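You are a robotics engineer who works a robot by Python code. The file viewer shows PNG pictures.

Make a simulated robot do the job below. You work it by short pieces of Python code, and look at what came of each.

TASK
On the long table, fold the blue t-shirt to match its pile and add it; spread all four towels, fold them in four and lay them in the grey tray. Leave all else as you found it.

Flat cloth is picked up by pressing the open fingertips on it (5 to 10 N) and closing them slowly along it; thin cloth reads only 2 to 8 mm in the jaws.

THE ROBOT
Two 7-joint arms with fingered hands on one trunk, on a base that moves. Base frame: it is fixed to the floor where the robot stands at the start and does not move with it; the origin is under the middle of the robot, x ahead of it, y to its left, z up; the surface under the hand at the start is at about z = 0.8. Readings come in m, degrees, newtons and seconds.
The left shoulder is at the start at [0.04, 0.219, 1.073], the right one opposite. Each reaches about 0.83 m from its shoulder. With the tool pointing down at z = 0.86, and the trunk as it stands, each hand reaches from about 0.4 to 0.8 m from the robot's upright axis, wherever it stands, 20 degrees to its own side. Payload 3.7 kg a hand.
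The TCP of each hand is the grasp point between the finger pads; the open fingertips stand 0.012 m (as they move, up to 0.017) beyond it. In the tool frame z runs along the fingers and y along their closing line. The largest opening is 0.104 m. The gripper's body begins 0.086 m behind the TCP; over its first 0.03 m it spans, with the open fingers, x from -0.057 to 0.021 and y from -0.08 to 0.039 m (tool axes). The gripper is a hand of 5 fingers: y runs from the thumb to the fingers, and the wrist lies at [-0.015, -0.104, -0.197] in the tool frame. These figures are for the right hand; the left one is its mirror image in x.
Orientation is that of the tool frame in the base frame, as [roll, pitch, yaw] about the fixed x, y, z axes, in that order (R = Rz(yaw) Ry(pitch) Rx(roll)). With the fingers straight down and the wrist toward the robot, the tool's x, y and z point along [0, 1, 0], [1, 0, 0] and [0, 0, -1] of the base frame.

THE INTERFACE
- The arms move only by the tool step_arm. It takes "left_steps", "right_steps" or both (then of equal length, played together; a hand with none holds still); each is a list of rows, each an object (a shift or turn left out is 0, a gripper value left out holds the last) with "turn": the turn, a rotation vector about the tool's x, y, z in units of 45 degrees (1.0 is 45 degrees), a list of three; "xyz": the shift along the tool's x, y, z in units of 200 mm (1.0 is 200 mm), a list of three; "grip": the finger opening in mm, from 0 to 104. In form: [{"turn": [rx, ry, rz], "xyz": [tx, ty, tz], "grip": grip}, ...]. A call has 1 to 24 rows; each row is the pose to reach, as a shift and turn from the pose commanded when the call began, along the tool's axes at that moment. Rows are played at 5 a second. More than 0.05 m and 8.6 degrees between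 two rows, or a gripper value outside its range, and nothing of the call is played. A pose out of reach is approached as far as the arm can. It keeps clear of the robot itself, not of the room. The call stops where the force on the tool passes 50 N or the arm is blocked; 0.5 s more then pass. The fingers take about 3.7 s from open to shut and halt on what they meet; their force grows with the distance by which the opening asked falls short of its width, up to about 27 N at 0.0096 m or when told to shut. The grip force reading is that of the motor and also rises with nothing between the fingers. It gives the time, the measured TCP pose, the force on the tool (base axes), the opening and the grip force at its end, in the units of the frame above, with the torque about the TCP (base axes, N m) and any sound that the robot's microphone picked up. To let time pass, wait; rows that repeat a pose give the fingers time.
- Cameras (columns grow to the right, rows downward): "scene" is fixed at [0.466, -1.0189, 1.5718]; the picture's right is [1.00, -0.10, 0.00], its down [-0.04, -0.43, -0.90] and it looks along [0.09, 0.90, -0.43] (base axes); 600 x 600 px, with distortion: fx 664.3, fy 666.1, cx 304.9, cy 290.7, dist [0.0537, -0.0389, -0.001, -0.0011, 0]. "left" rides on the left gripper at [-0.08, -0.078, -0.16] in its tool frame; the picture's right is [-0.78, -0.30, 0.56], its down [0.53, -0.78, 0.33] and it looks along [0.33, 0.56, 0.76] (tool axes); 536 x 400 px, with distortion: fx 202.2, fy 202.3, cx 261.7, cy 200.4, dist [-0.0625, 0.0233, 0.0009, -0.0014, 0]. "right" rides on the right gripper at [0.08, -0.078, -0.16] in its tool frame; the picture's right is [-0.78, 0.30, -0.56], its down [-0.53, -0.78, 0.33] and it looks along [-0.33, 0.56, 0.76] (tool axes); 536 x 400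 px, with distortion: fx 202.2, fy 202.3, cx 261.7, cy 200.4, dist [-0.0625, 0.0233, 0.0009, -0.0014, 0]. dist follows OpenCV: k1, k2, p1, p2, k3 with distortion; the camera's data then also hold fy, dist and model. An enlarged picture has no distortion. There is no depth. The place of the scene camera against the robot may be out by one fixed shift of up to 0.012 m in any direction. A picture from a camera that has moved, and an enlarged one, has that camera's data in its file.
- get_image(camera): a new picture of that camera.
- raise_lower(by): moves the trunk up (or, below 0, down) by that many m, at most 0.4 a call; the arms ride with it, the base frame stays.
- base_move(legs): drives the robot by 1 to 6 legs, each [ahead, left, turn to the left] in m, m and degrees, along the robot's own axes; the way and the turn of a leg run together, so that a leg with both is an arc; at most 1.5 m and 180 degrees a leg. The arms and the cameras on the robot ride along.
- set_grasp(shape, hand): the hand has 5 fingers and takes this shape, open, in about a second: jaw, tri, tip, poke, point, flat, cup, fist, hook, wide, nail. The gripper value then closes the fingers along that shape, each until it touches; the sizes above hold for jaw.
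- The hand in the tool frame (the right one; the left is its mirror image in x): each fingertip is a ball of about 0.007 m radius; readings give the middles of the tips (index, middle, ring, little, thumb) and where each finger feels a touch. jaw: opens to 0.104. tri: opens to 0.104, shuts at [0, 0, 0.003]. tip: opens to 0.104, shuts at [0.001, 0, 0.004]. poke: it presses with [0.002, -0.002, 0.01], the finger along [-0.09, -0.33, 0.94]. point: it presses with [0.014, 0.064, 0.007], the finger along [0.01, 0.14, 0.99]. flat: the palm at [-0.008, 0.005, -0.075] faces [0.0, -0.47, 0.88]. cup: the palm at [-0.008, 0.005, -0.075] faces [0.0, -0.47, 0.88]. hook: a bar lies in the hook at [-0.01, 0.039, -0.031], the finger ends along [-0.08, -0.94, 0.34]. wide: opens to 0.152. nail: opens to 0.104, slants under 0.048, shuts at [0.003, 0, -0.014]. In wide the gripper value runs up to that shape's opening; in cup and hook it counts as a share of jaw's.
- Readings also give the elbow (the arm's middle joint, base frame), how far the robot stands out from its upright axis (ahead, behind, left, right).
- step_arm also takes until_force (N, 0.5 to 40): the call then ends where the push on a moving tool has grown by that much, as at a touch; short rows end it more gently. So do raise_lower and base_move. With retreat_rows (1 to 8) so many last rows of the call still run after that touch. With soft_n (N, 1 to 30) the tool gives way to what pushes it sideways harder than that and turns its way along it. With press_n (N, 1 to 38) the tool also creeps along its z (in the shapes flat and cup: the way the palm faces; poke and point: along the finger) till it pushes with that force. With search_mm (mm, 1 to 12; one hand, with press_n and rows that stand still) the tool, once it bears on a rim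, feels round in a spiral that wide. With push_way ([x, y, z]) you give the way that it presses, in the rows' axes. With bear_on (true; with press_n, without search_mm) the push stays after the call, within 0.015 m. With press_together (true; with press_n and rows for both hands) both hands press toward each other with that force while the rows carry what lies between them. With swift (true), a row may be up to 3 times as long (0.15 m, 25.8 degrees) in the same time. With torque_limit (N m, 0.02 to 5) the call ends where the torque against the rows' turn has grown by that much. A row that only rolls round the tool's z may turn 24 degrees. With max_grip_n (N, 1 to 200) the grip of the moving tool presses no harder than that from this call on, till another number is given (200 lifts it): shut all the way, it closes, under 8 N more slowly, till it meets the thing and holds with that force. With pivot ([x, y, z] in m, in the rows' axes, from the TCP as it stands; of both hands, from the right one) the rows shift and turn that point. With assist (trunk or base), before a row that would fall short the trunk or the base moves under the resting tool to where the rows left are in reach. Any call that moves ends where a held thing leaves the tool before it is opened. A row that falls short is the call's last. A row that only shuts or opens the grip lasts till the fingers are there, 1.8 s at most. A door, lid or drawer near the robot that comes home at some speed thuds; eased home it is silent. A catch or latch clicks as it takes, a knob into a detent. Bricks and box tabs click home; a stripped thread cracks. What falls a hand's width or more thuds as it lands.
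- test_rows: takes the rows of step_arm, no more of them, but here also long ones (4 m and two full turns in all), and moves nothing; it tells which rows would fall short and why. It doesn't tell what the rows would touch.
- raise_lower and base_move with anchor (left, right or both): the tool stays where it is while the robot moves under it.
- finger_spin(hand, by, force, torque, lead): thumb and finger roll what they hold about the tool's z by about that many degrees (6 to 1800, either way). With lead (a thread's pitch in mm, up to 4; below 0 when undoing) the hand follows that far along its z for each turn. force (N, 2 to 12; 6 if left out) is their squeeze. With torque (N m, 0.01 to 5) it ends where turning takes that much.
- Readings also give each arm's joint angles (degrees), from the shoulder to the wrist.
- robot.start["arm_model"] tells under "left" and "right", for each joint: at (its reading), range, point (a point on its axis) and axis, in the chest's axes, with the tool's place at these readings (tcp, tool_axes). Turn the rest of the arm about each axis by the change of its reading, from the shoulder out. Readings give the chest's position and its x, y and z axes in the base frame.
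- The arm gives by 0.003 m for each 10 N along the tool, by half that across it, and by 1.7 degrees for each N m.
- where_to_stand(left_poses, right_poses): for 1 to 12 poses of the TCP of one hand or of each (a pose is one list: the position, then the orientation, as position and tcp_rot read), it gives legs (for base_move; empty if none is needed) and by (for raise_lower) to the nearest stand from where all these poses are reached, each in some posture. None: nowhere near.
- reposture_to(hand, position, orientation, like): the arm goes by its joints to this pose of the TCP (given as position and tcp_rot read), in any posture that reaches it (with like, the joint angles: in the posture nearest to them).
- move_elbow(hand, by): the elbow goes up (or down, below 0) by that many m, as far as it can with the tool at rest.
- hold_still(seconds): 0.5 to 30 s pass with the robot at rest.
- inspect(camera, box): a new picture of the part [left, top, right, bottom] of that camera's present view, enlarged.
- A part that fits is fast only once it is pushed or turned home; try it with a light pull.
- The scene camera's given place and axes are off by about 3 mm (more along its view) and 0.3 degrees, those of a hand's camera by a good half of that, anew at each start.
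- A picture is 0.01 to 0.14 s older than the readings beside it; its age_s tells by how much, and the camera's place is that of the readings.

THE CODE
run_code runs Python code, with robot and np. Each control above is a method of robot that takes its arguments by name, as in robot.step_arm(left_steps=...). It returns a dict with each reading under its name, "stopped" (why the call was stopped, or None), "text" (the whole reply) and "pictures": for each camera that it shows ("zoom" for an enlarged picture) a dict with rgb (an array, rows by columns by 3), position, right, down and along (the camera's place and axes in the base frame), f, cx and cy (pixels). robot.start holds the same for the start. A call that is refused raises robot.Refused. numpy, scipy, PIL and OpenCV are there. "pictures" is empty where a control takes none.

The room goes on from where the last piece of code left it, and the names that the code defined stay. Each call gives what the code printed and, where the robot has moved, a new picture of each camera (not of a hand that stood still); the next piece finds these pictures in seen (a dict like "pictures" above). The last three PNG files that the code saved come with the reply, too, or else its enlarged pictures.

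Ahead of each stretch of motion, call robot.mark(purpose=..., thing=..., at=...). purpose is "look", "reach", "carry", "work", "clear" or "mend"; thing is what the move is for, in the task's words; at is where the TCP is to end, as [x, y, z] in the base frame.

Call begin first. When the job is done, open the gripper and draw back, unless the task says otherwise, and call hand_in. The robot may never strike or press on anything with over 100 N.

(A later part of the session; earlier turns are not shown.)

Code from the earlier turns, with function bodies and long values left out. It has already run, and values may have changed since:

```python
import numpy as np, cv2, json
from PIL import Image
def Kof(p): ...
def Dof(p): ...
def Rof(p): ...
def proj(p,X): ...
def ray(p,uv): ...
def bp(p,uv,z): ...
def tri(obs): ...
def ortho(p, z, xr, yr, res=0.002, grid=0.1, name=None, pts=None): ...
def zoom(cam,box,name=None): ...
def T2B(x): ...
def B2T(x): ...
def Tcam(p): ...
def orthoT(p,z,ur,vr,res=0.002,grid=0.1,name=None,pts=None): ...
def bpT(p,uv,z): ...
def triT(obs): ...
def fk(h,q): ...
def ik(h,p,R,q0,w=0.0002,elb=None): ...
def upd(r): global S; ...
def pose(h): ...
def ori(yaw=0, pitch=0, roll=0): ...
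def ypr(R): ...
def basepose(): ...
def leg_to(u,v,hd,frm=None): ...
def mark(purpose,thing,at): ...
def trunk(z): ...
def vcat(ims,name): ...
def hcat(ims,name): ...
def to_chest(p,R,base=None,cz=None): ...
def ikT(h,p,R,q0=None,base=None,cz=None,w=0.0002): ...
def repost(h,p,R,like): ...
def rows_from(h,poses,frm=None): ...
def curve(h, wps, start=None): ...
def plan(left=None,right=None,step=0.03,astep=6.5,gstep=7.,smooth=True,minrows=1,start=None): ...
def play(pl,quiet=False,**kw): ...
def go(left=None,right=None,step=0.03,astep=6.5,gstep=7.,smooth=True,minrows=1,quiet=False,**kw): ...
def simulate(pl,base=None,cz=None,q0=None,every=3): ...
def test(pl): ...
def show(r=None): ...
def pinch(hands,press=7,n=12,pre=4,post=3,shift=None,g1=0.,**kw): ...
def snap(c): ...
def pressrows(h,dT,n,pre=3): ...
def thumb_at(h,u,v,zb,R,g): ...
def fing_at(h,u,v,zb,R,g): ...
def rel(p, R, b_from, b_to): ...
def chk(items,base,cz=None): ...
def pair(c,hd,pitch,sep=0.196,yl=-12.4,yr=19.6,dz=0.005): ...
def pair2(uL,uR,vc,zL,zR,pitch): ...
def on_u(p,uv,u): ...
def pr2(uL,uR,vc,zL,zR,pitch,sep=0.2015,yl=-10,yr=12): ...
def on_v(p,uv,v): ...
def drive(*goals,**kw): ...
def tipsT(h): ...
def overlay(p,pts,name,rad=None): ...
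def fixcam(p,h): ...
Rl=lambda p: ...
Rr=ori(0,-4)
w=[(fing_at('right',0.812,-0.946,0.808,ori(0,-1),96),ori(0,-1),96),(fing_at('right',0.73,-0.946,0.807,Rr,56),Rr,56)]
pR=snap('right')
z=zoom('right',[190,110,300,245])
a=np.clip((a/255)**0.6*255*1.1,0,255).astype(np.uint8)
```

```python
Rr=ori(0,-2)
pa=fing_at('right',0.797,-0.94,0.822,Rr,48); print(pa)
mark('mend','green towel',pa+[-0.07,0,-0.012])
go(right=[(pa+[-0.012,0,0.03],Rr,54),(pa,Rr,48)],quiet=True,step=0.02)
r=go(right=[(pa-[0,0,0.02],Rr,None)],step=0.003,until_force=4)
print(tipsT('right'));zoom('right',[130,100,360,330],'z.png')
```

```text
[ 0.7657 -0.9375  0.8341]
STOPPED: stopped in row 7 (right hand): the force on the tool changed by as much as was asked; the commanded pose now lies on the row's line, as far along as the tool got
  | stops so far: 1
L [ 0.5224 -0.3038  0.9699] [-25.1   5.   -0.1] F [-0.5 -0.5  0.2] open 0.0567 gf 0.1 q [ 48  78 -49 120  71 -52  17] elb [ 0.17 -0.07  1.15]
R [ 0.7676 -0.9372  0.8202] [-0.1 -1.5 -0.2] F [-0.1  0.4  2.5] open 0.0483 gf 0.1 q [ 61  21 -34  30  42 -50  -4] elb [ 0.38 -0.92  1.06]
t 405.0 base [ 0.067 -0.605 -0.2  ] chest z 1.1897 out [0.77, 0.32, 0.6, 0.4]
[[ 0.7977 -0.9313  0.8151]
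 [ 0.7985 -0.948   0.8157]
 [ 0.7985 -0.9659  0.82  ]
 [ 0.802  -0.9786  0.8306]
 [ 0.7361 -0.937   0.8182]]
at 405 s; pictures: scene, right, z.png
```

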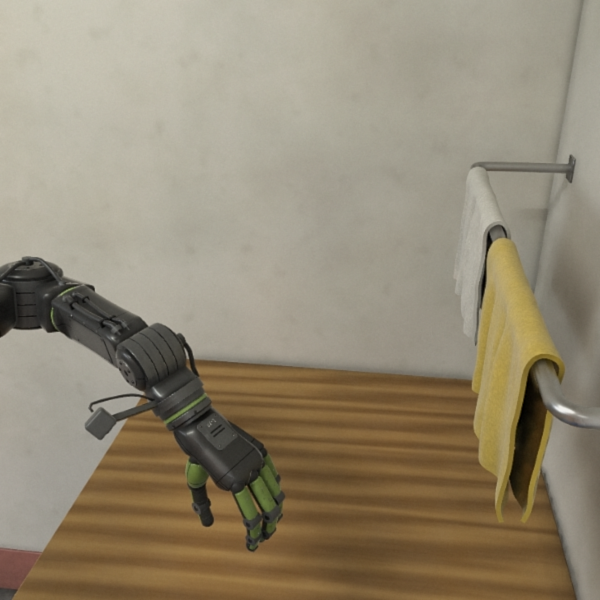

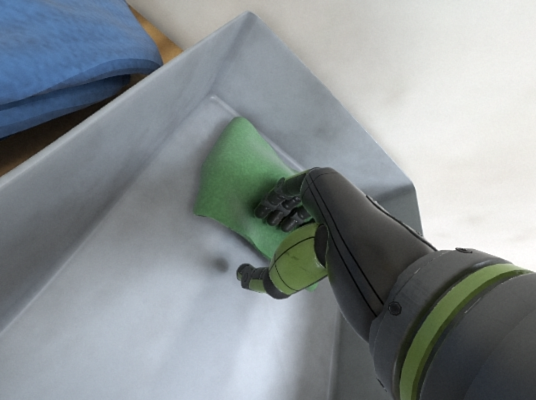

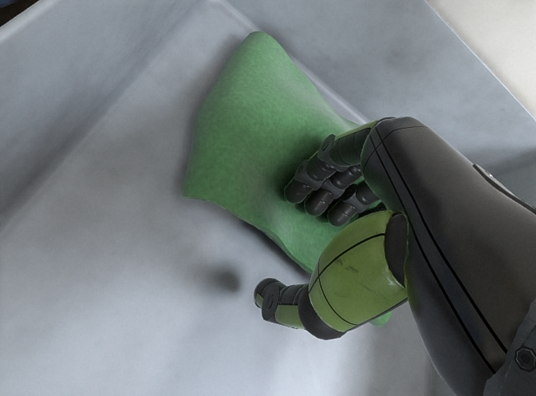

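```python
rows,pw=pressrows('right',[-0.075,-0.004,0],10,pre=2)
r=upd(robot.step_arm(right_steps=rows,press_n=4,push_way=pw));show(r)
pR=snap('right');zoom('right',[130,100,360,330],'z.png');orthoT(pR,0.81,(0.62,0.92),(-1.1,-0.8),0.0006,0.05,'o1.png')
```

```text
| stops so far: 1
L [ 0.5223 -0.3041  0.9701] [-25.1   5.   -0.1] F [-0.2 -0.5 -0.2] open 0.0567 gf 0.1 q [ 48  78 -49 120  71 -52  17] elb [ 0.17 -0.07  1.15]
R [ 0.6912 -0.9422  0.8179] [-0.1 -1.5 -0.2] F [1.3 0.3 3.1] open 0.0483 gf 0.2 q [ 43  35 -32  67  39 -60  12] elb [ 0.3  -0.99  1.01]
t 407.9 base [ 0.067 -0.605 -0.2  ] chest z 1.1897 out [0.7, 0.32, 0.6, 0.47]
at 408 s; pictures: scene, right, z.png, o1.png
```

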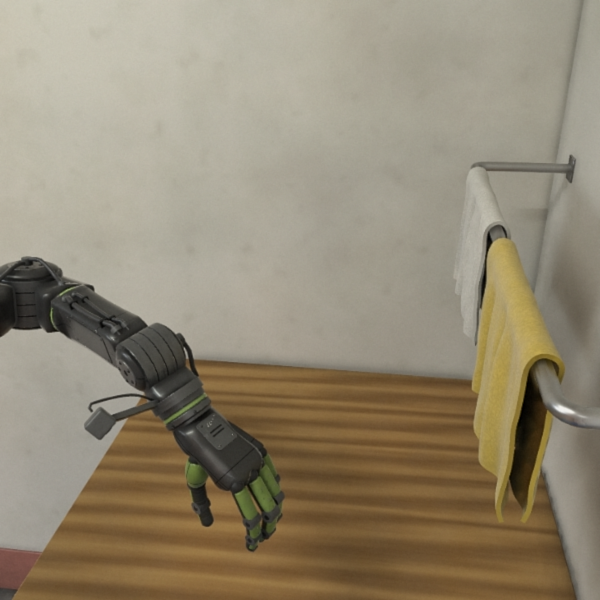

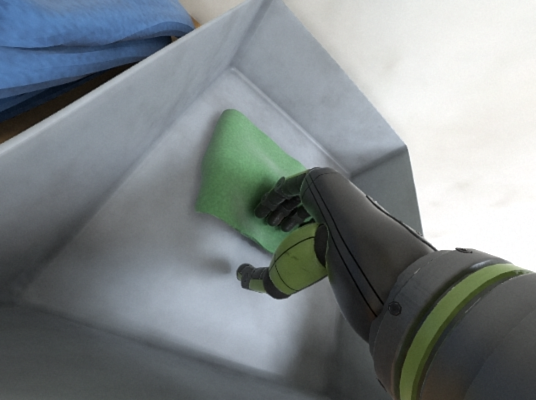

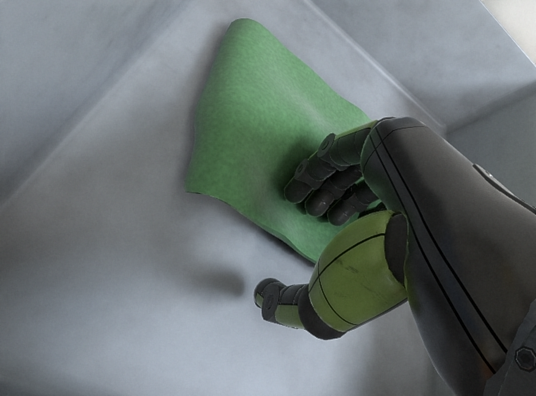

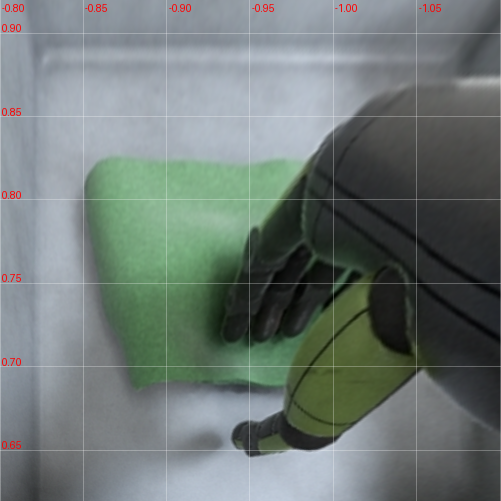

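```python
mark('clear','green towel',[0.62,-0.96,0.96])
r=go(right=[([0.69,-0.945,0.88],ori(0,2),50),([0.675,-0.955,0.93],ori(2,10),50),([0.635,-0.975,0.955],ori(5,15),50)])
pR=snap('right');zoom('right',[140,120,320,300],'z.png');orthoT(pR,0.81,(0.62,0.92),(-1.1,-0.8),0.0006,0.05,'o1.png')
```

```text
| stops so far: 1
L [ 0.5221 -0.3046  0.9702] [-25.1   5.    0. ] F [ 0.1 -0.7  0.1] open 0.0567 gf 0.0 q [ 48  78 -49 120  71 -52  17] elb [ 0.18 -0.07  1.15]
R [ 0.6347 -0.9754  0.9537] [ 4.7 14.4  0.2] F [ 0.  -0.2  0.6] open 0.049 gf 0.0 q [ 29  55 -18  99  49 -59  15] elb [ 0.21 -1.08  1.04]
t 409.6 base [ 0.067 -0.605 -0.2  ] chest z 1.1898 out [0.63, 0.32, 0.6, 0.55]
at 410 s; pictures: scene, right, z.png, o1.png
```

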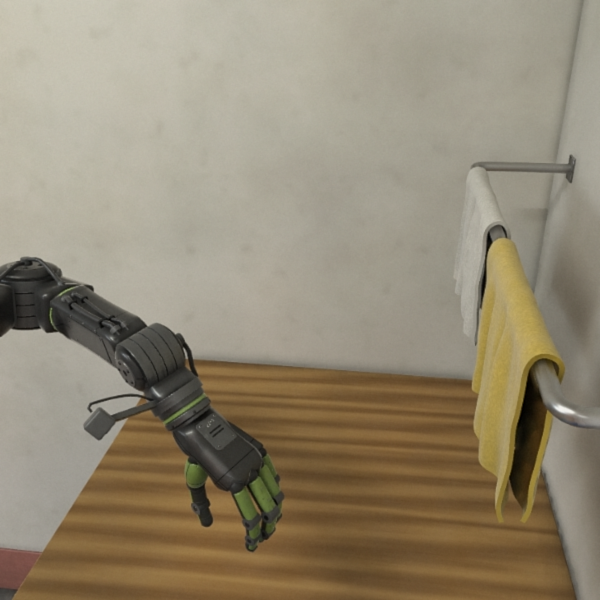

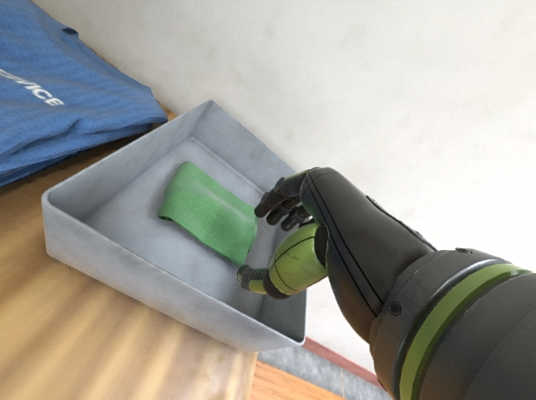

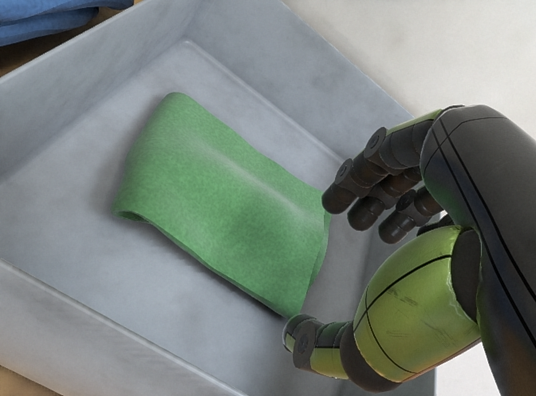

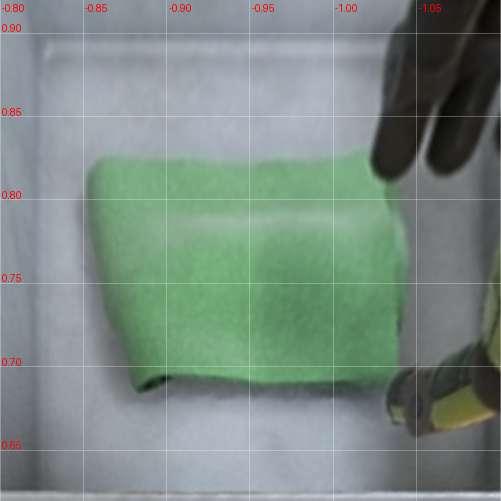

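```python
def zbig(cam,box,name,gam=0.7,k=2):
    z=zoom(cam,box);a=np.clip((z['rgb']/255.)**gam*255,0,255).astype(np.uint8)
    Image.fromarray(a).resize((int(a.shape[1]*k),int(a.shape[0]*k)),Image.LANCZOS).save(name);return z
z=zbig('right',[150,150,270,275],'z.png')
```

```text
at 410 s; pictures: z.png
```

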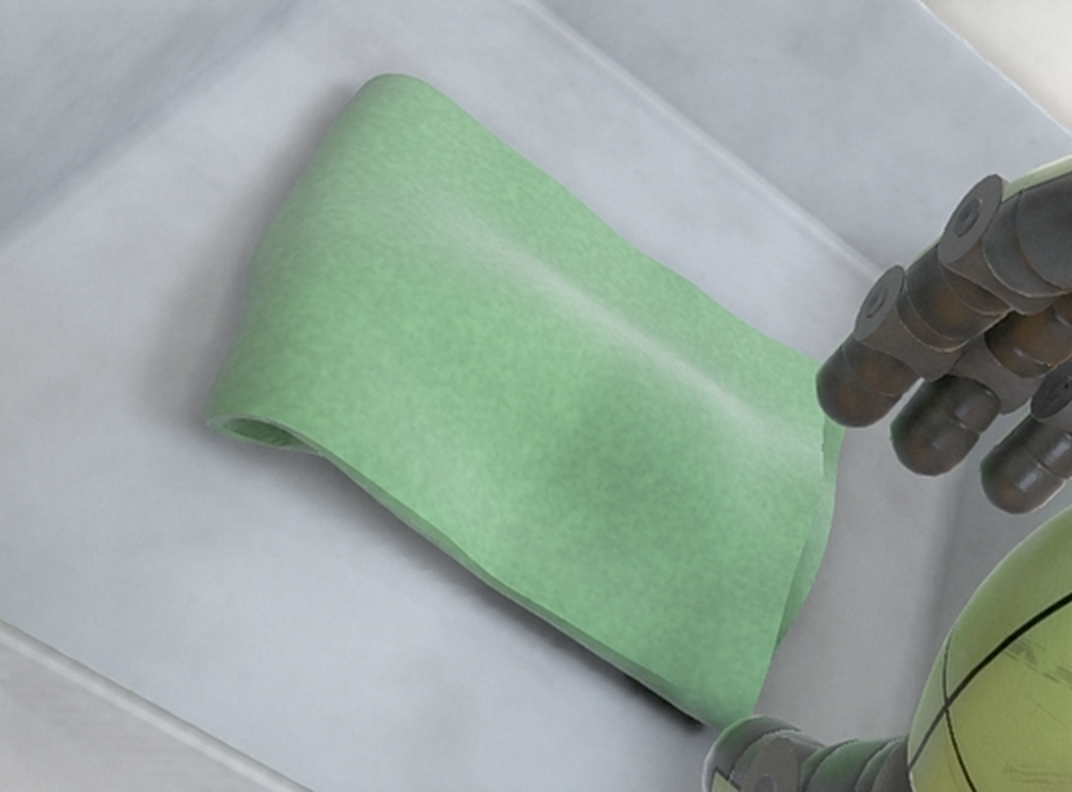

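```python
Rr=ori(0,-8)
pa=fing_at('right',0.768,-0.975,0.832,Rr,36); print(pa)
mark('mend','green towel',pa-[0,0,0.025])
go(right=[([0.71,-0.972,0.925],ori(2,2),42),(pa+[-0.003,0,0.02],Rr,36),(pa,Rr,36)],quiet=True,step=0.025)
r=go(right=[(pa-[0,0,0.03],Rr,None)],step=0.004,until_force=5)
print(tipsT('right'));pR=snap('right');zoom('right',[130,110,370,350],'z.png');orthoT(pR,0.81,(0.62,0.92),(-1.1,-0.8),0.0006,0.05,'o1.png')
```

```text
[ 0.7433 -0.9725  0.8465]
STOPPED: stopped in row 8 (right hand): the force on the tool changed by as much as was asked; the commanded pose now lies on the row's line, as far along as the tool got
  | stops so far: 1
L [ 0.5223 -0.3039  0.97  ] [-25.1   5.   -0.1] F [-0.4 -0.5 -0.2] open 0.0567 gf 0.0 q [ 48  78 -49 120  71 -52  17] elb [ 0.17 -0.07  1.15]
R [ 0.7449 -0.9718  0.825 ] [-0.  -7.7 -0.1] F [-0.8 -0.3  3.7] open 0.0357 gf 0.1 q [ 64  23 -33  25  44 -56 -10] elb [ 0.38 -0.93  1.08]
t 413.7 base [ 0.067 -0.605 -0.2  ] chest z 1.1897 out [0.75, 0.32, 0.6, 0.43]
[[ 0.7695 -0.9658  0.8175]
 [ 0.7685 -0.9828  0.8196]
 [ 0.7712 -0.9991  0.8215]
 [ 0.7749 -1.0137  0.8334]
 [ 0.7189 -0.9714  0.8248]]
at 414 s; pictures: scene, right, z.png, o1.png
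```

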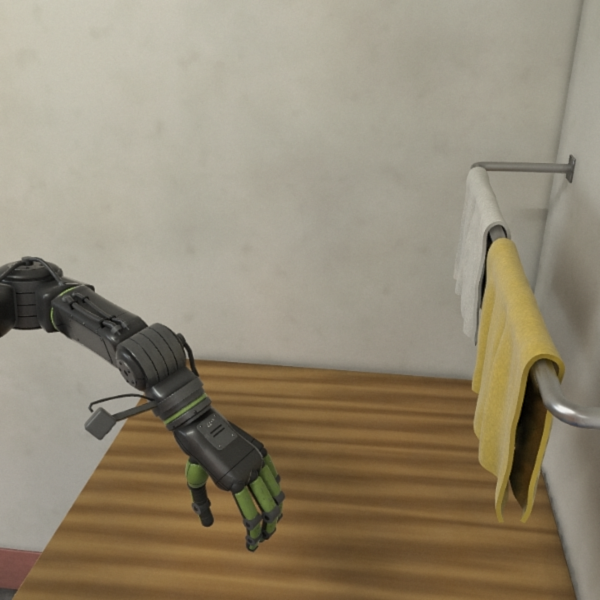

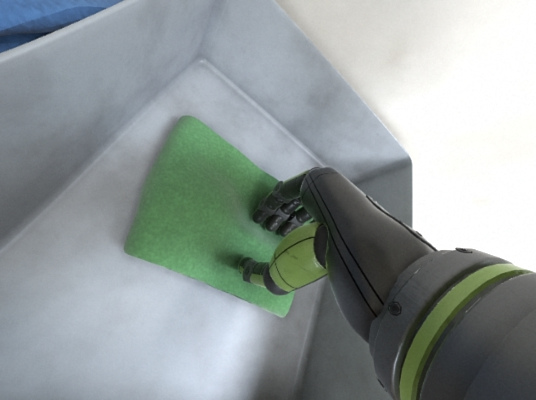

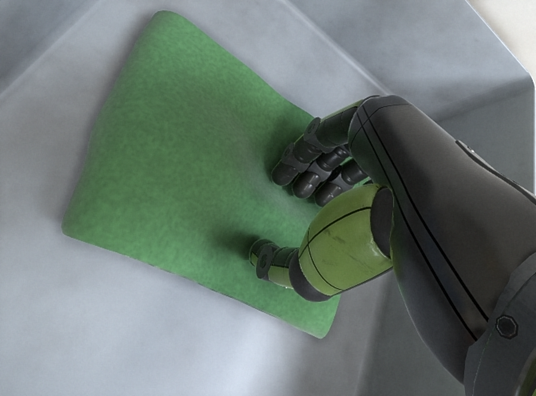

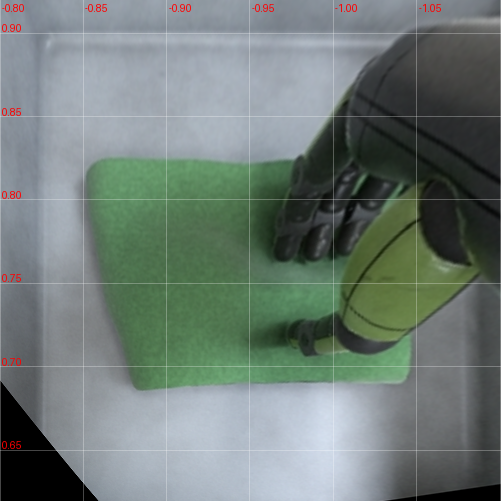

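```python
mark('reach','orange towel',[0.635,-0.975,0.955])
r=go(right=[([0.735,-0.972,0.88],ori(0,-2),40),([0.70,-0.974,0.935],ori(2,8),46),([0.635,-0.975,0.955],ori(5,15),50)])
pR=snap('right');z=zbig('right',[150,150,270,275],'z.png');orthoT(pR,0.81,(0.62,0.92),(-1.1,-0.8),0.0006,0.05,'o1.png')
```

```text
| stops so far: 1
L [ 0.523  -0.3044  0.9697] [-25.1   5.   -0.1] F [-0.2 -0.4 -0.1] open 0.0567 gf 0.0 q [ 48  78 -49 120  71 -52  17] elb [ 0.18 -0.07  1.15]
R [ 0.6346 -0.9757  0.9535] [ 4.9 14.4 -0.1] F [-0.3 -0.3  0.3] open 0.0493 gf 0.0 q [ 29  55 -18  99  48 -59  15] elb [ 0.21 -1.08  1.03]
t 415.6 base [ 0.067 -0.605 -0.2  ] chest z 1.1895 out [0.63, 0.32, 0.6, 0.55]
at 416 s; pictures: scene, right, z.png, o1.png
```

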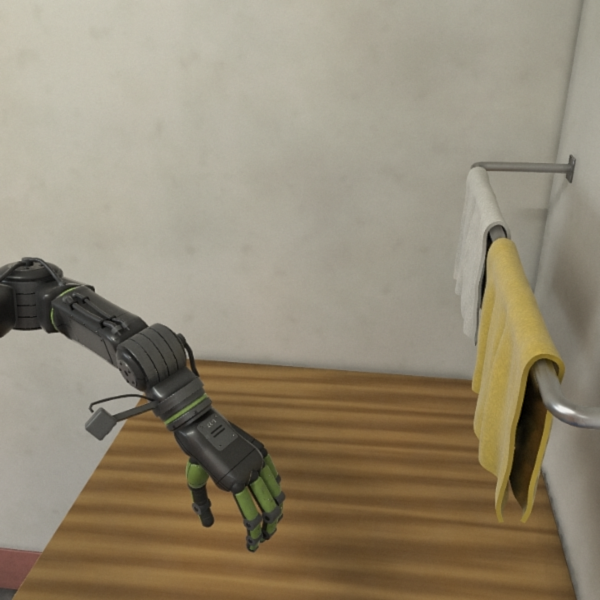

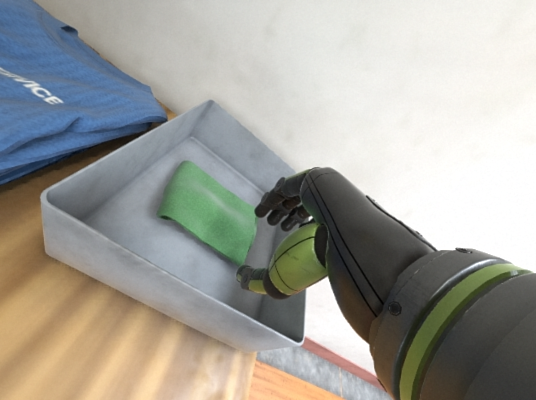

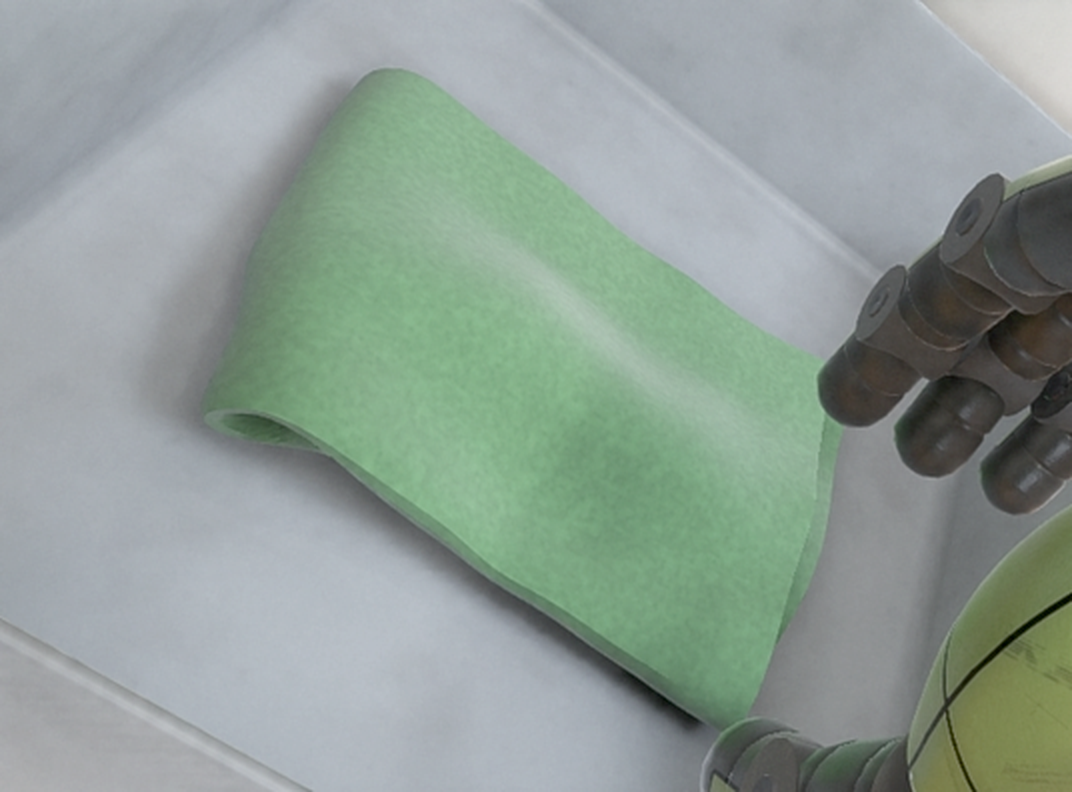

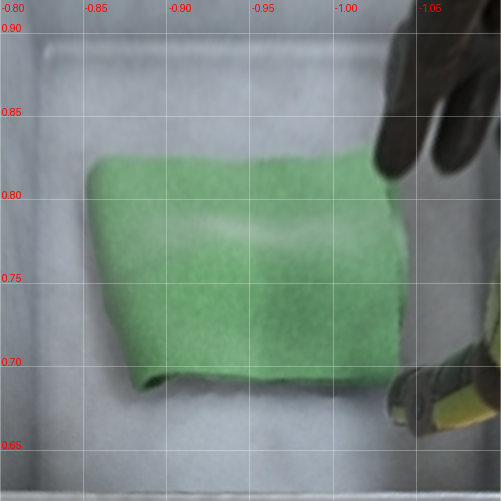

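```python
Rr=ori(0,9)
pa=fing_at('right',0.738,-0.985,0.816,Rr,50); print(pa)
mark('mend','green towel',pa-[0,0,0.008])
go(right=[([0.685,-0.98,0.915],ori(2,10),50),(pa+[-0.002,0,0.025],Rr,50),(pa,Rr,50)],quiet=True,step=0.025)
r=go(right=[(pa-[0,0,0.016],Rr,None)],step=0.003,until_force=3)
print(tipsT('right'));pR=snap('right');zoom('right',[130,110,370,350],'z.png')
```

```text
[ 0.7053 -0.9825  0.8219]
STOPPED: stopped in row 5 (right hand): the force on the tool changed by as much as was asked; the commanded pose now lies on the row's line, as far along as the tool got
  | stops so far: 1
L [ 0.5224 -0.3042  0.97  ] [-25.1   5.   -0.1] F [-0.4 -0.5 -0.1] open 0.0567 gf 0.0 q [ 48  78 -49 120  71 -52  17] elb [ 0.18 -0.07  1.15]
R [ 0.7055 -0.9819  0.8166] [-0.1  9.5  0.1] F [-0.2  0.   2.6] open 0.05 gf 0.1 q [ 37  38 -27  66  40 -46   6] elb [ 0.28 -1.01  1.  ]
t 418.9 base [ 0.067 -0.605 -0.2  ] chest z 1.1895 out [0.7, 0.32, 0.6, 0.48]
[[ 0.7387 -0.9758  0.818 ]
 [ 0.7374 -0.9926  0.8179]
 [ 0.7367 -1.0087  0.8215]
 [ 0.7364 -1.0241  0.8342]
 [ 0.6732 -0.9821  0.8077]]
at 419 s; pictures: scene, right, z.png
```

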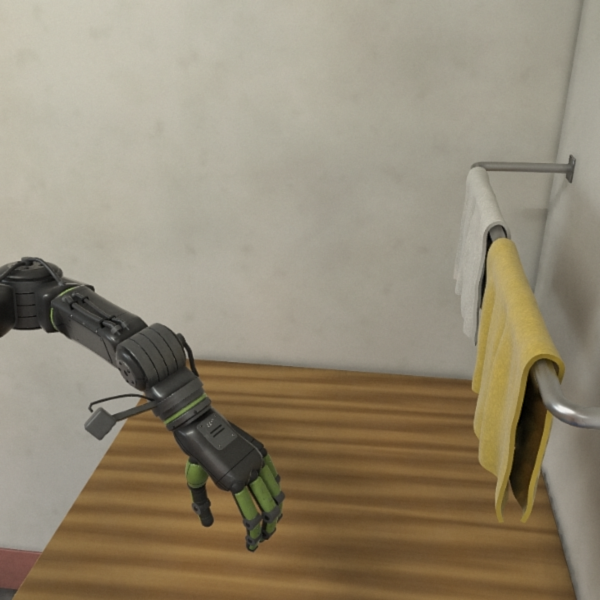

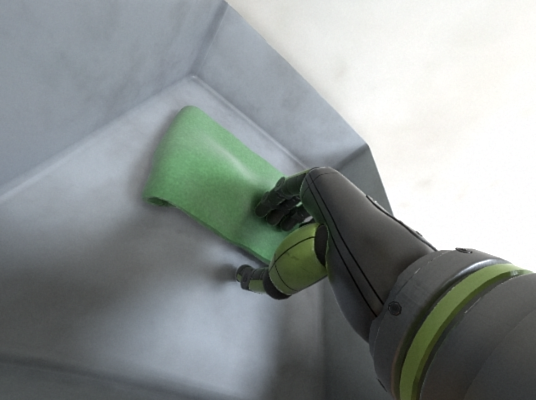

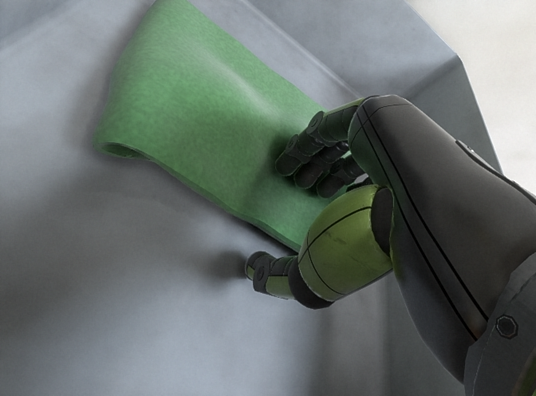

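```python
rows=[]
for g in np.linspace(45,5,9):
    Rr=ori(0,min(13,9.5+(50-g)*0.35)); rows.append((fing_at('right',0.738,-0.985,0.8102,Rr,max(g,10)),Rr,float(g)))
rows+=[(rows[-1][0],rows[-1][1],0.)]*3
r=play({'right':rows},max_grip_n=10); zoom('right',[130,110,370,350],'z0.png')
p=pose('right')[0]
mark('mend','green towel',p+[0.005,0,0.055])
r=go(right=[(p+[0.005,0,0.055],ori(0,16),None)],step=0.01)
zbig('right',[130,110,370,350],'z.png')
```

```text
| left_mean force: [-0.41, -0.29, -0.06]
  | right_mean force: [-0.68, 0.12, 2.27]
  | stops so far: 1
L [ 0.5222 -0.304   0.9701] [-25.1   5.    0. ] F [-0.4 -0.4  0. ] open 0.0567 gf 0.0 q [ 48  78 -49 120  71 -52  17] elb [ 0.18 -0.07  1.15]
R [ 0.7245 -0.9824  0.8185] [ 0.3 12.5  0.1] F [-0.7 -0.2  2.6] open 0.0129 gf 9.8 q [ 39  36 -27  62  41 -42   3] elb [ 0.29 -1.    1.  ]
t 422.1 base [ 0.067 -0.605 -0.2  ] chest z 1.1894 out [0.71, 0.32, 0.6, 0.47]
  | stops so far: 1
L [ 0.5224 -0.3042  0.97  ] [-25.1   5.    0. ] F [-0.6 -0.5  0. ] open 0.0567 gf 0.0 q [ 48  78 -49 120  71 -52  17] elb [ 0.17 -0.07  1.15]
R [ 0.7294 -0.9826  0.8723] [-0.  16.1 -0.3] F [-0.2 -0.3 -0.1] open 0.0077 gf 10.0 q [ 40  38 -25  70  39 -46   8] elb [ 0.28 -1.01  1.01]
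t 423.8 base [ 0.067 -0.605 -0.2  ] chest z 1.1893 out [0.71, 0.32, 0.6, 0.48]
at 424 s; pictures: scene, right, z0.png, z.png
```

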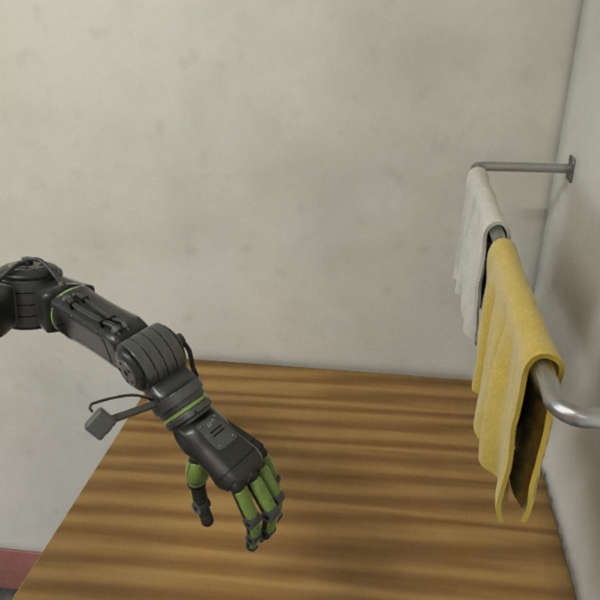

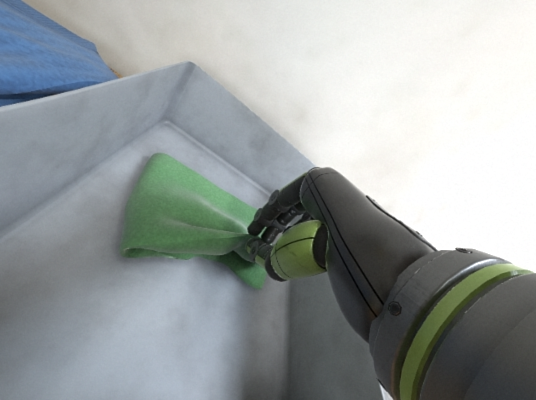

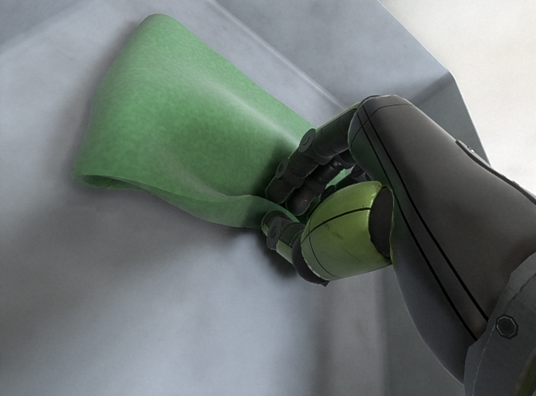

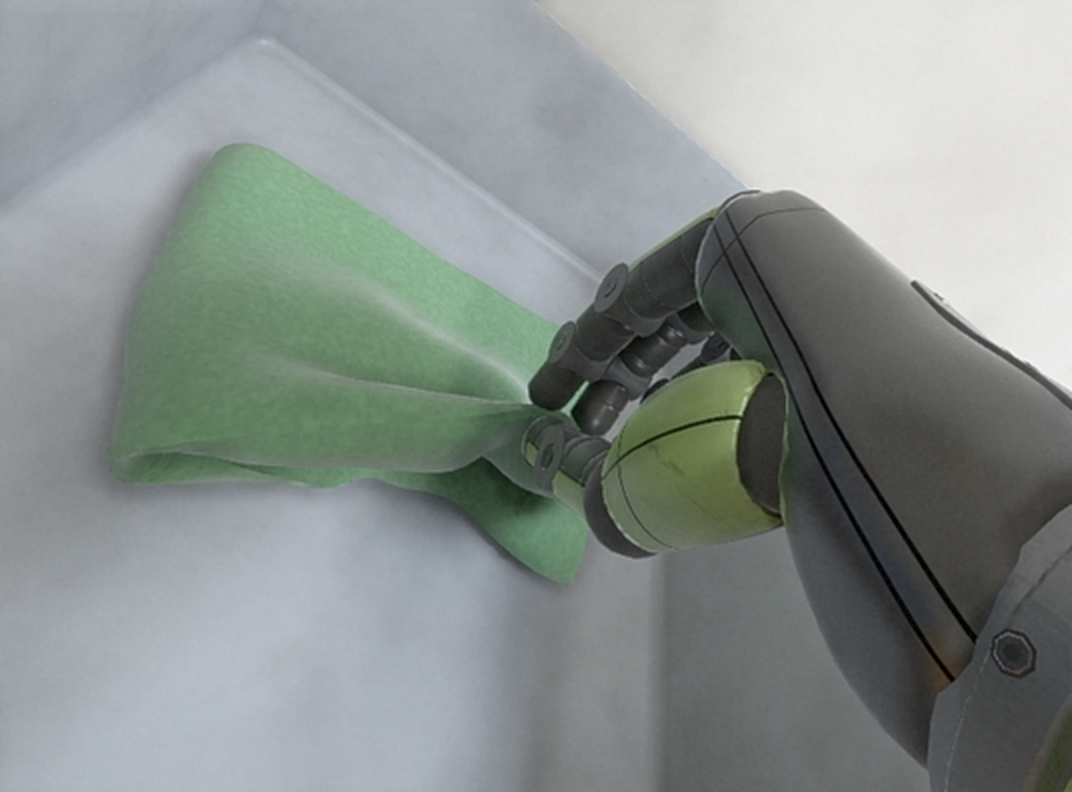

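```python
pR=snap('right');orthoT(pR,0.803,(0.62,0.92),(-1.1,-0.8),0.0004,0.05,'o1.png');zbig('right',[170,215,290,305],'z.png',0.6)
```

```text
at 424 s; pictures: o1.png, z.png
```

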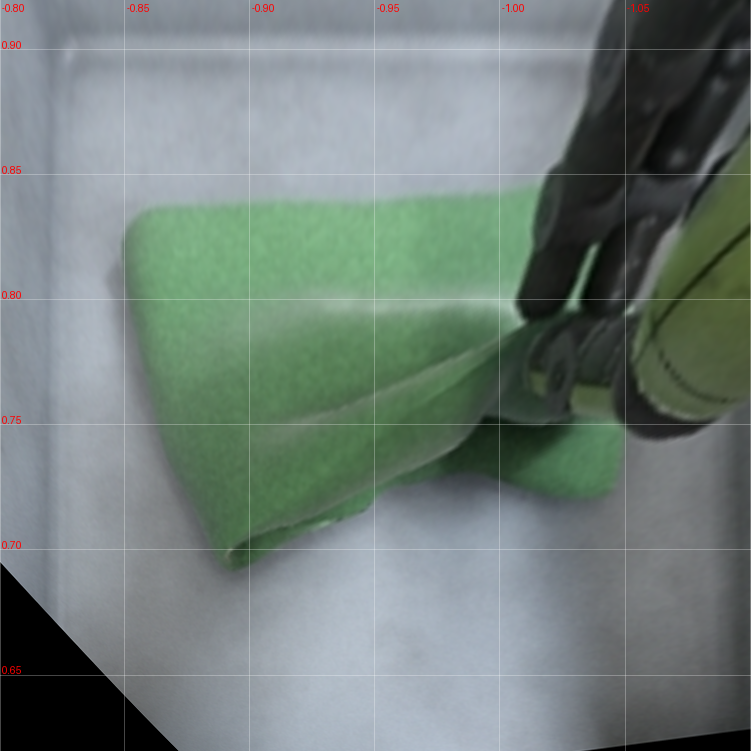

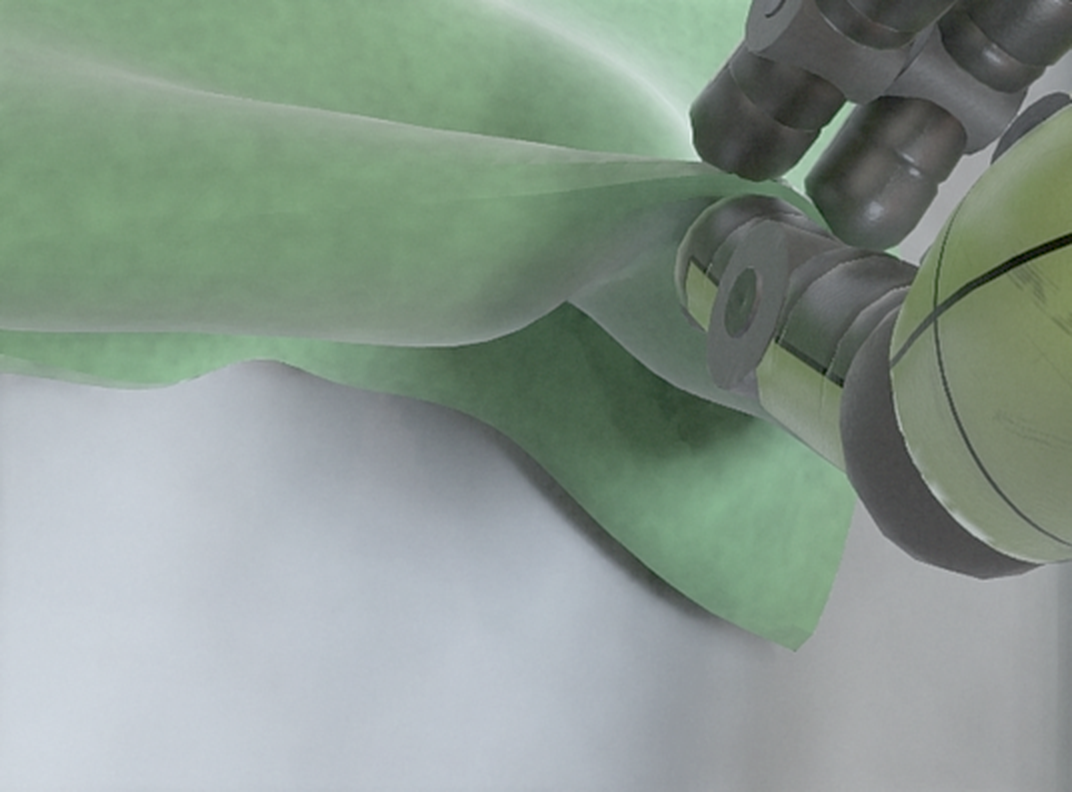

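```python
mark('mend','green towel',[0.52,-0.66,1.27])
pl=plan(right=[([0.73,-0.955,0.98],ori(0,22),None),([0.72,-0.94,1.15],ori(3,35),None),([0.68,-0.91,1.28],ori(8,45),None),([0.56,-0.70,1.28],ori(15,45),None)],step=0.025)
simulate(pl,every=5)
```

```text
r 0 [ 0.73  -0.978  0.888] [ 40  38 -25  72  37 -47  10] elb [ 0.28 -1.01  1.01] 
r 5 [ 0.73  -0.955  0.98 ] [ 43  40 -23  84  35 -55  16] elb [ 0.29 -1.02  1.02] 
r 10 [ 0.723 -0.943  1.119] [ 51  43 -19  93  38 -61  16] elb [ 0.3  -1.03  1.06] 
r 15 [ 0.683 -0.913  1.279] [ 65  44 -16 100  44 -68  16] elb [ 0.32 -1.04  1.11] 
r 20 [ 0.623 -0.825  1.28 ] [ 64  40 -18 117  40 -78  28] elb [ 0.34 -1.02  1.1 ] 
r 25 [ 0.57 -0.72  1.28] [ 72  31 -30 128  32 -91  42] elb [ 0.37 -0.98  1.12] 
r 26 [ 0.56 -0.7   1.28] [ 74  29 -33 129  30 -94  44] elb [ 0.38 -0.96  1.13]
at 424 s; pictures: none, as the robot has not moved
```

```python
pL0,RL0=pose('left')
pl=plan(right=[([0.73,-0.955,0.98],ori(0,22),None),([0.72,-0.94,1.15],ori(3,35),None),([0.68,-0.91,1.28],ori(8,45),None),([0.53,-0.70,1.28],ori(15,45),None)],step=0.025)
r=play(pl)
r=upd(robot.hold_still(seconds=1.0))
pR=snap('right');pL=snap('left')
zbig('right',[150,180,380,400],'z.png',0.8,1.3)
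```

```text
| stops so far: 1
L [ 0.5221 -0.3036  0.9698] [-25.1   5.   -0.1] F [-0.1 -0.2 -0.1] open 0.0567 gf 0.0 q [ 48  78 -49 120  71 -52  17] elb [ 0.18 -0.07  1.15]
R [ 0.5303 -0.6985  1.2792] [15.2 44.8 -0.6] F [-0.3 -0.8 -0.1] open 0.0077 gf 10.1 q [  74   28  -31  134   32 -101   45] elb [ 0.39 -0.96  1.13]
t 430.5 base [ 0.067 -0.605 -0.2  ] chest z 1.1901 out [0.52, 0.32, 0.6, 0.43]
at 432 s; pictures: scene, right, z.png
```

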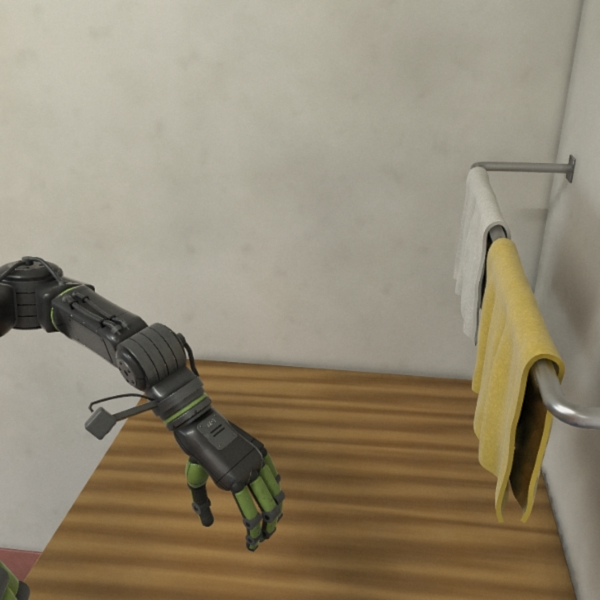

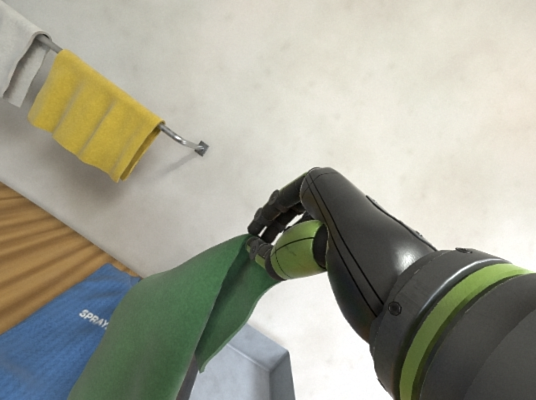

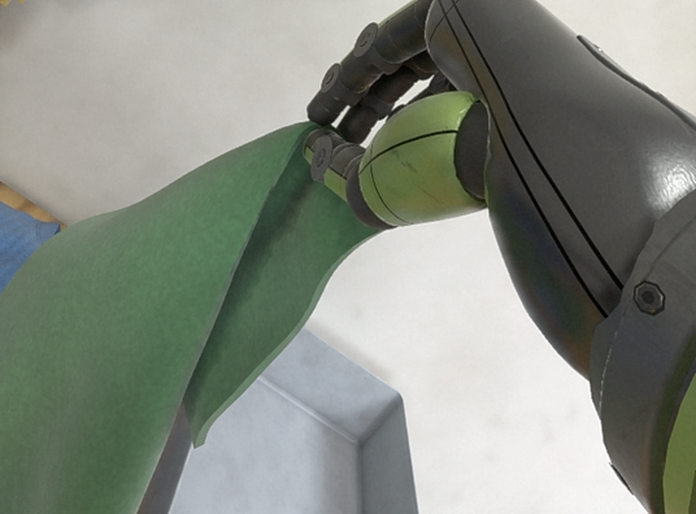

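```python
Image.fromarray(pL['rgb']).save('a.png')
b=tuple(basepose())
chk([('left',np.array([0.47,-0.40,1.12]),ori(-60,60)),('left',np.array([0.47,-0.42,1.10]),ori(-45,45)),('left',np.array([0.47,-0.42,1.10]),ori(0,0,-90)),('left',np.array([0.47,-0.42,1.10]),ori(45,0,-90)),('left',np.array([0.47,-0.42,1.10]),ori(90,0,-90))],b)
for nm,R in [('-60,60',ori(-60,60)),('-45,45',ori(-45,45)),('0,0,-90',ori(0,0,-90)),('45',ori(45,0,-90)),('90',ori(90,0,-90))]:
    print(nm,'cam off',np.round(R@np.array([-0.08,-0.078,-0.16]),2),'look',np.round(R@np.array([0.33,0.56,0.76]),2),'z',np.round(R[:,2],2),'y',np.round(R[:,1],2))
```

```text
l rel [ 0.4   0.21 -0.07] [-59.8  60.   -0. ] [ 18  12  33 123  98 -87 -36] elb [ 0.22 -0.31  0.9 ] elb rel [ 0.15  0.3  -0.29] wr rel [ 0.3   0.41 -0.06] 
l rel [ 0.4   0.19 -0.09] [-44.8  45.    0. ] [  9  28  21 138  78 -72 -15] elb [ 0.17 -0.23  0.92] elb rel [ 0.1   0.37 -0.27] wr rel [ 0.26  0.35 -0.02] 
l rel [ 0.4   0.19 -0.09] [  0.2  -0.  -90. ] [  7  14  27 124  90 -78  47] elb [ 0.16 -0.3   0.89] elb rel [ 0.09  0.3  -0.3 ] wr rel [ 0.3   0.38 -0.11] 
l rel [ 0.4   0.19 -0.09] [ 45.2  -0.  -90. ] [-18  30   0 144  -3 -28 121] elb [ 0.04 -0.23  0.92] elb rel [-0.03  0.38 -0.27] wr rel [ 0.21  0.27 -0.14] ERR 0.024 6.4
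l rel [ 0.4   0.19 -0.09] [ 90.2  -0.  -90. ] [  11   13  -50  141  -76 -100  133] elb [ 0.18 -0.33  0.89] elb rel [ 0.11  0.28 -0.3 ] wr rel [ 0.21  0.08 -0.11] 
-60,60 cam off [-0.16  0.11  0.01] look [ 0.75 -0.65  0.1 ] z [ 0.43 -0.75 -0.5 ] y [ 0.25 -0.43  0.87]
-45,45 cam off [-0.18  0.06  0.06] look [ 0.89 -0.43 -0.14] z [ 0.5  -0.5  -0.71] y [ 0.5  -0.5   0.71]
0,0,-90 cam off [-0.08  0.16  0.08] look [ 0.56 -0.76 -0.33] z [ 0. -1. -0.] y [1. 0. 0.]
45 cam off [-0.17  0.06  0.08] look [ 0.93 -0.14 -0.33] z [ 0.71 -0.71 -0.  ] y [0.71 0.71 0.  ]
90 cam off [-0.16 -0.08  0.08] look [ 0.76  0.56 -0.33] z [ 1. -0. -0.] y [0. 1. 0.]
at 432 s; pictures: a.png
```

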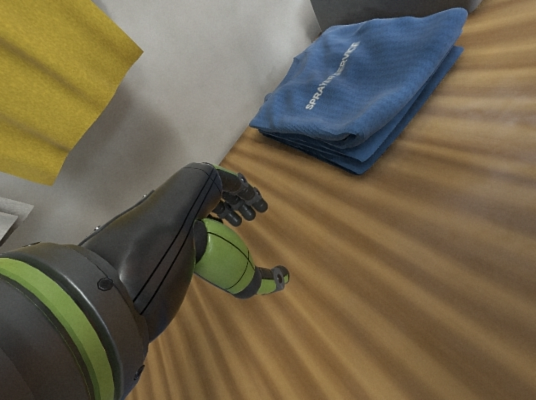

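```python
mark('mend','green towel',[0.47,-0.33,1.30])
r=upd(robot.move_elbow(hand='left',by=-0.15));show(r)
pl=plan(left=[([0.49,-0.33,1.06],ori(-42,42),45)],right=[([0.55,-0.615,1.30],ori(22,48),None)])
simulate(pl,every=4)
```

```text
| stops so far: 1
L [ 0.5216 -0.3039  0.9693] [-25.1   4.9  -0.1] F [-0.5 -0.2 -0.1] open 0.0567 gf 0.0 q [ 18  50   0 120  60 -82   2] elb [ 0.19 -0.14  1.  ]
R [ 0.5302 -0.6989  1.2791] [15.2 44.8 -0.6] F [-0.3 -0.6  0. ] open 0.0077 gf 10.1 q [  74   28  -31  134   32 -101   45] elb [ 0.39 -0.96  1.13]
t 433.2 base [ 0.067 -0.605 -0.2  ] chest z 1.1898 out [0.52, 0.32, 0.54, 0.43]
l 0 [ 0.518 -0.306  0.978] [ 14  50   3 121  63 -79   0] elb [ 0.18 -0.14  1.  ] 
l 4 [ 0.497 -0.324  1.039] [  3  38  26 125  81 -72 -22] elb [ 0.14 -0.18  0.95] 
l 6 [ 0.49 -0.33  1.06] [  2  33  31 125  89 -71 -30] elb [ 0.14 -0.2   0.93] 
r 0 [ 0.532 -0.691  1.281] [  75   26  -32  133   30 -100   45] elb [ 0.39 -0.95  1.13] 
r 4 [ 0.545 -0.634  1.295] [ 77  19 -37 127  26 -95  45] elb [ 0.41 -0.92  1.14] 
r 6 [ 0.55  -0.615  1.3  ] [ 78  17 -38 125  25 -93  45] elb [ 0.41 -0.9   1.14]
at 433 s; pictures: scene
```

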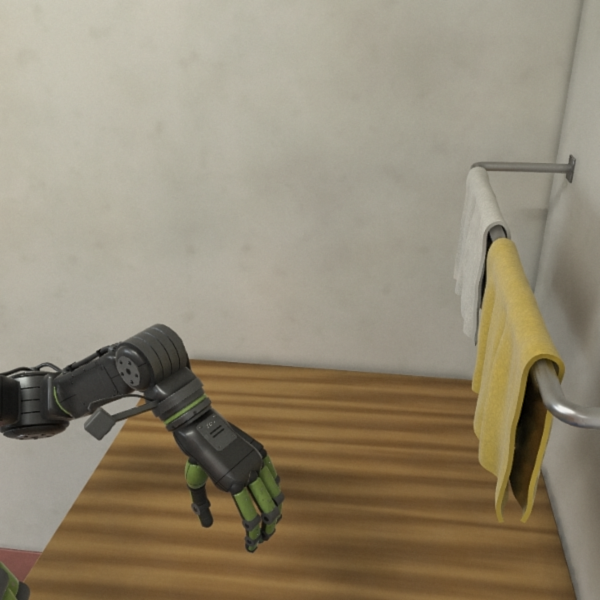

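```python
r=play(pl,quiet=True)
r=drive((-0.02,-0.315,0))
r=upd(robot.hold_still(seconds=1.0))
pR=snap('right');pL=snap('left');pS=snap('scene')
hcat([Image.fromarray(pL['rgb']),Image.fromarray(pR['rgb'])],'a.png')
```

```text
| stops so far: 1
L [ 0.4024 -0.0391  1.06  ] [-41.7  42.   -0.1] F [-0.2 -0.4  0. ] open 0.0448 gf 0.0 q [ -1  38  29 126  91 -65 -29] elb [0.03 0.11 0.94]
R [ 0.4627 -0.3232  1.3003] [22.1 48.1  0.1] F [-0.  -0.4  0.3] open 0.0053 gf 9.6 q [ 78  17 -38 126  26 -93  44] elb [ 0.32 -0.61  1.14]
t 440.0 base [-0.021 -0.314  0.2  ] chest z 1.1897 out [0.5, 0.32, 0.5, 0.37]
at 441 s; pictures: scene, right, left, a.png
```

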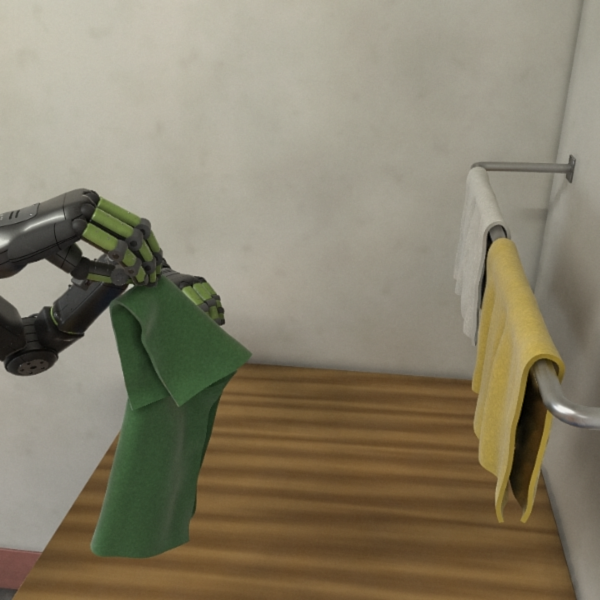

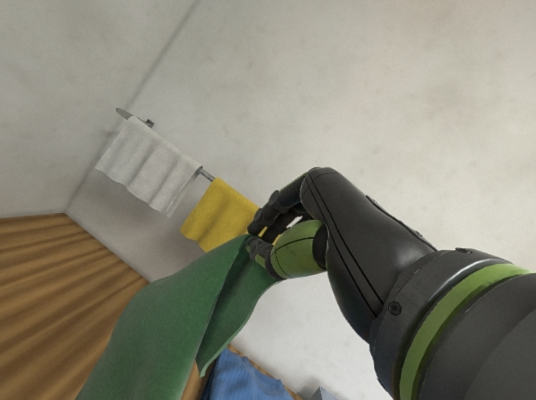

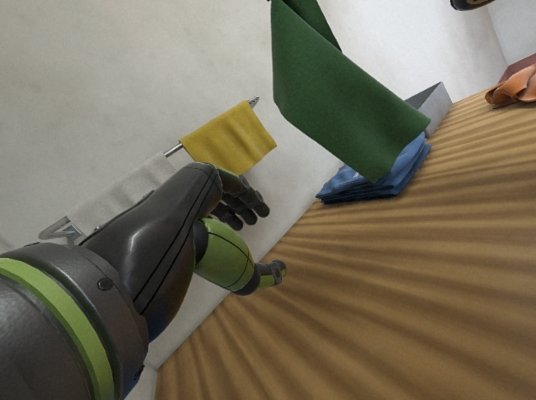

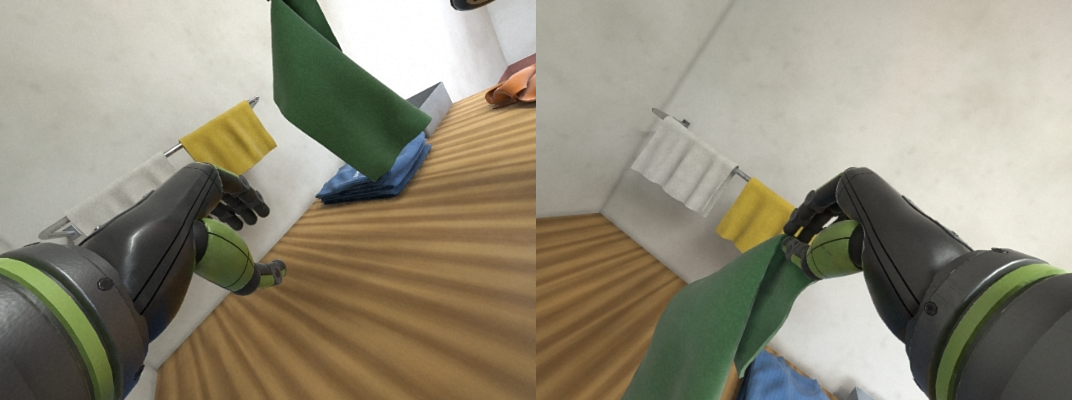

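```python
zS=zbig('scene',[20,255,330,565],'z.png',0.6,1.6)
zL=zbig('left',[250,0,450,200],'z2.png',0.5,1.6)
```

```text
at 444 s; pictures: z.png, z2.png
```

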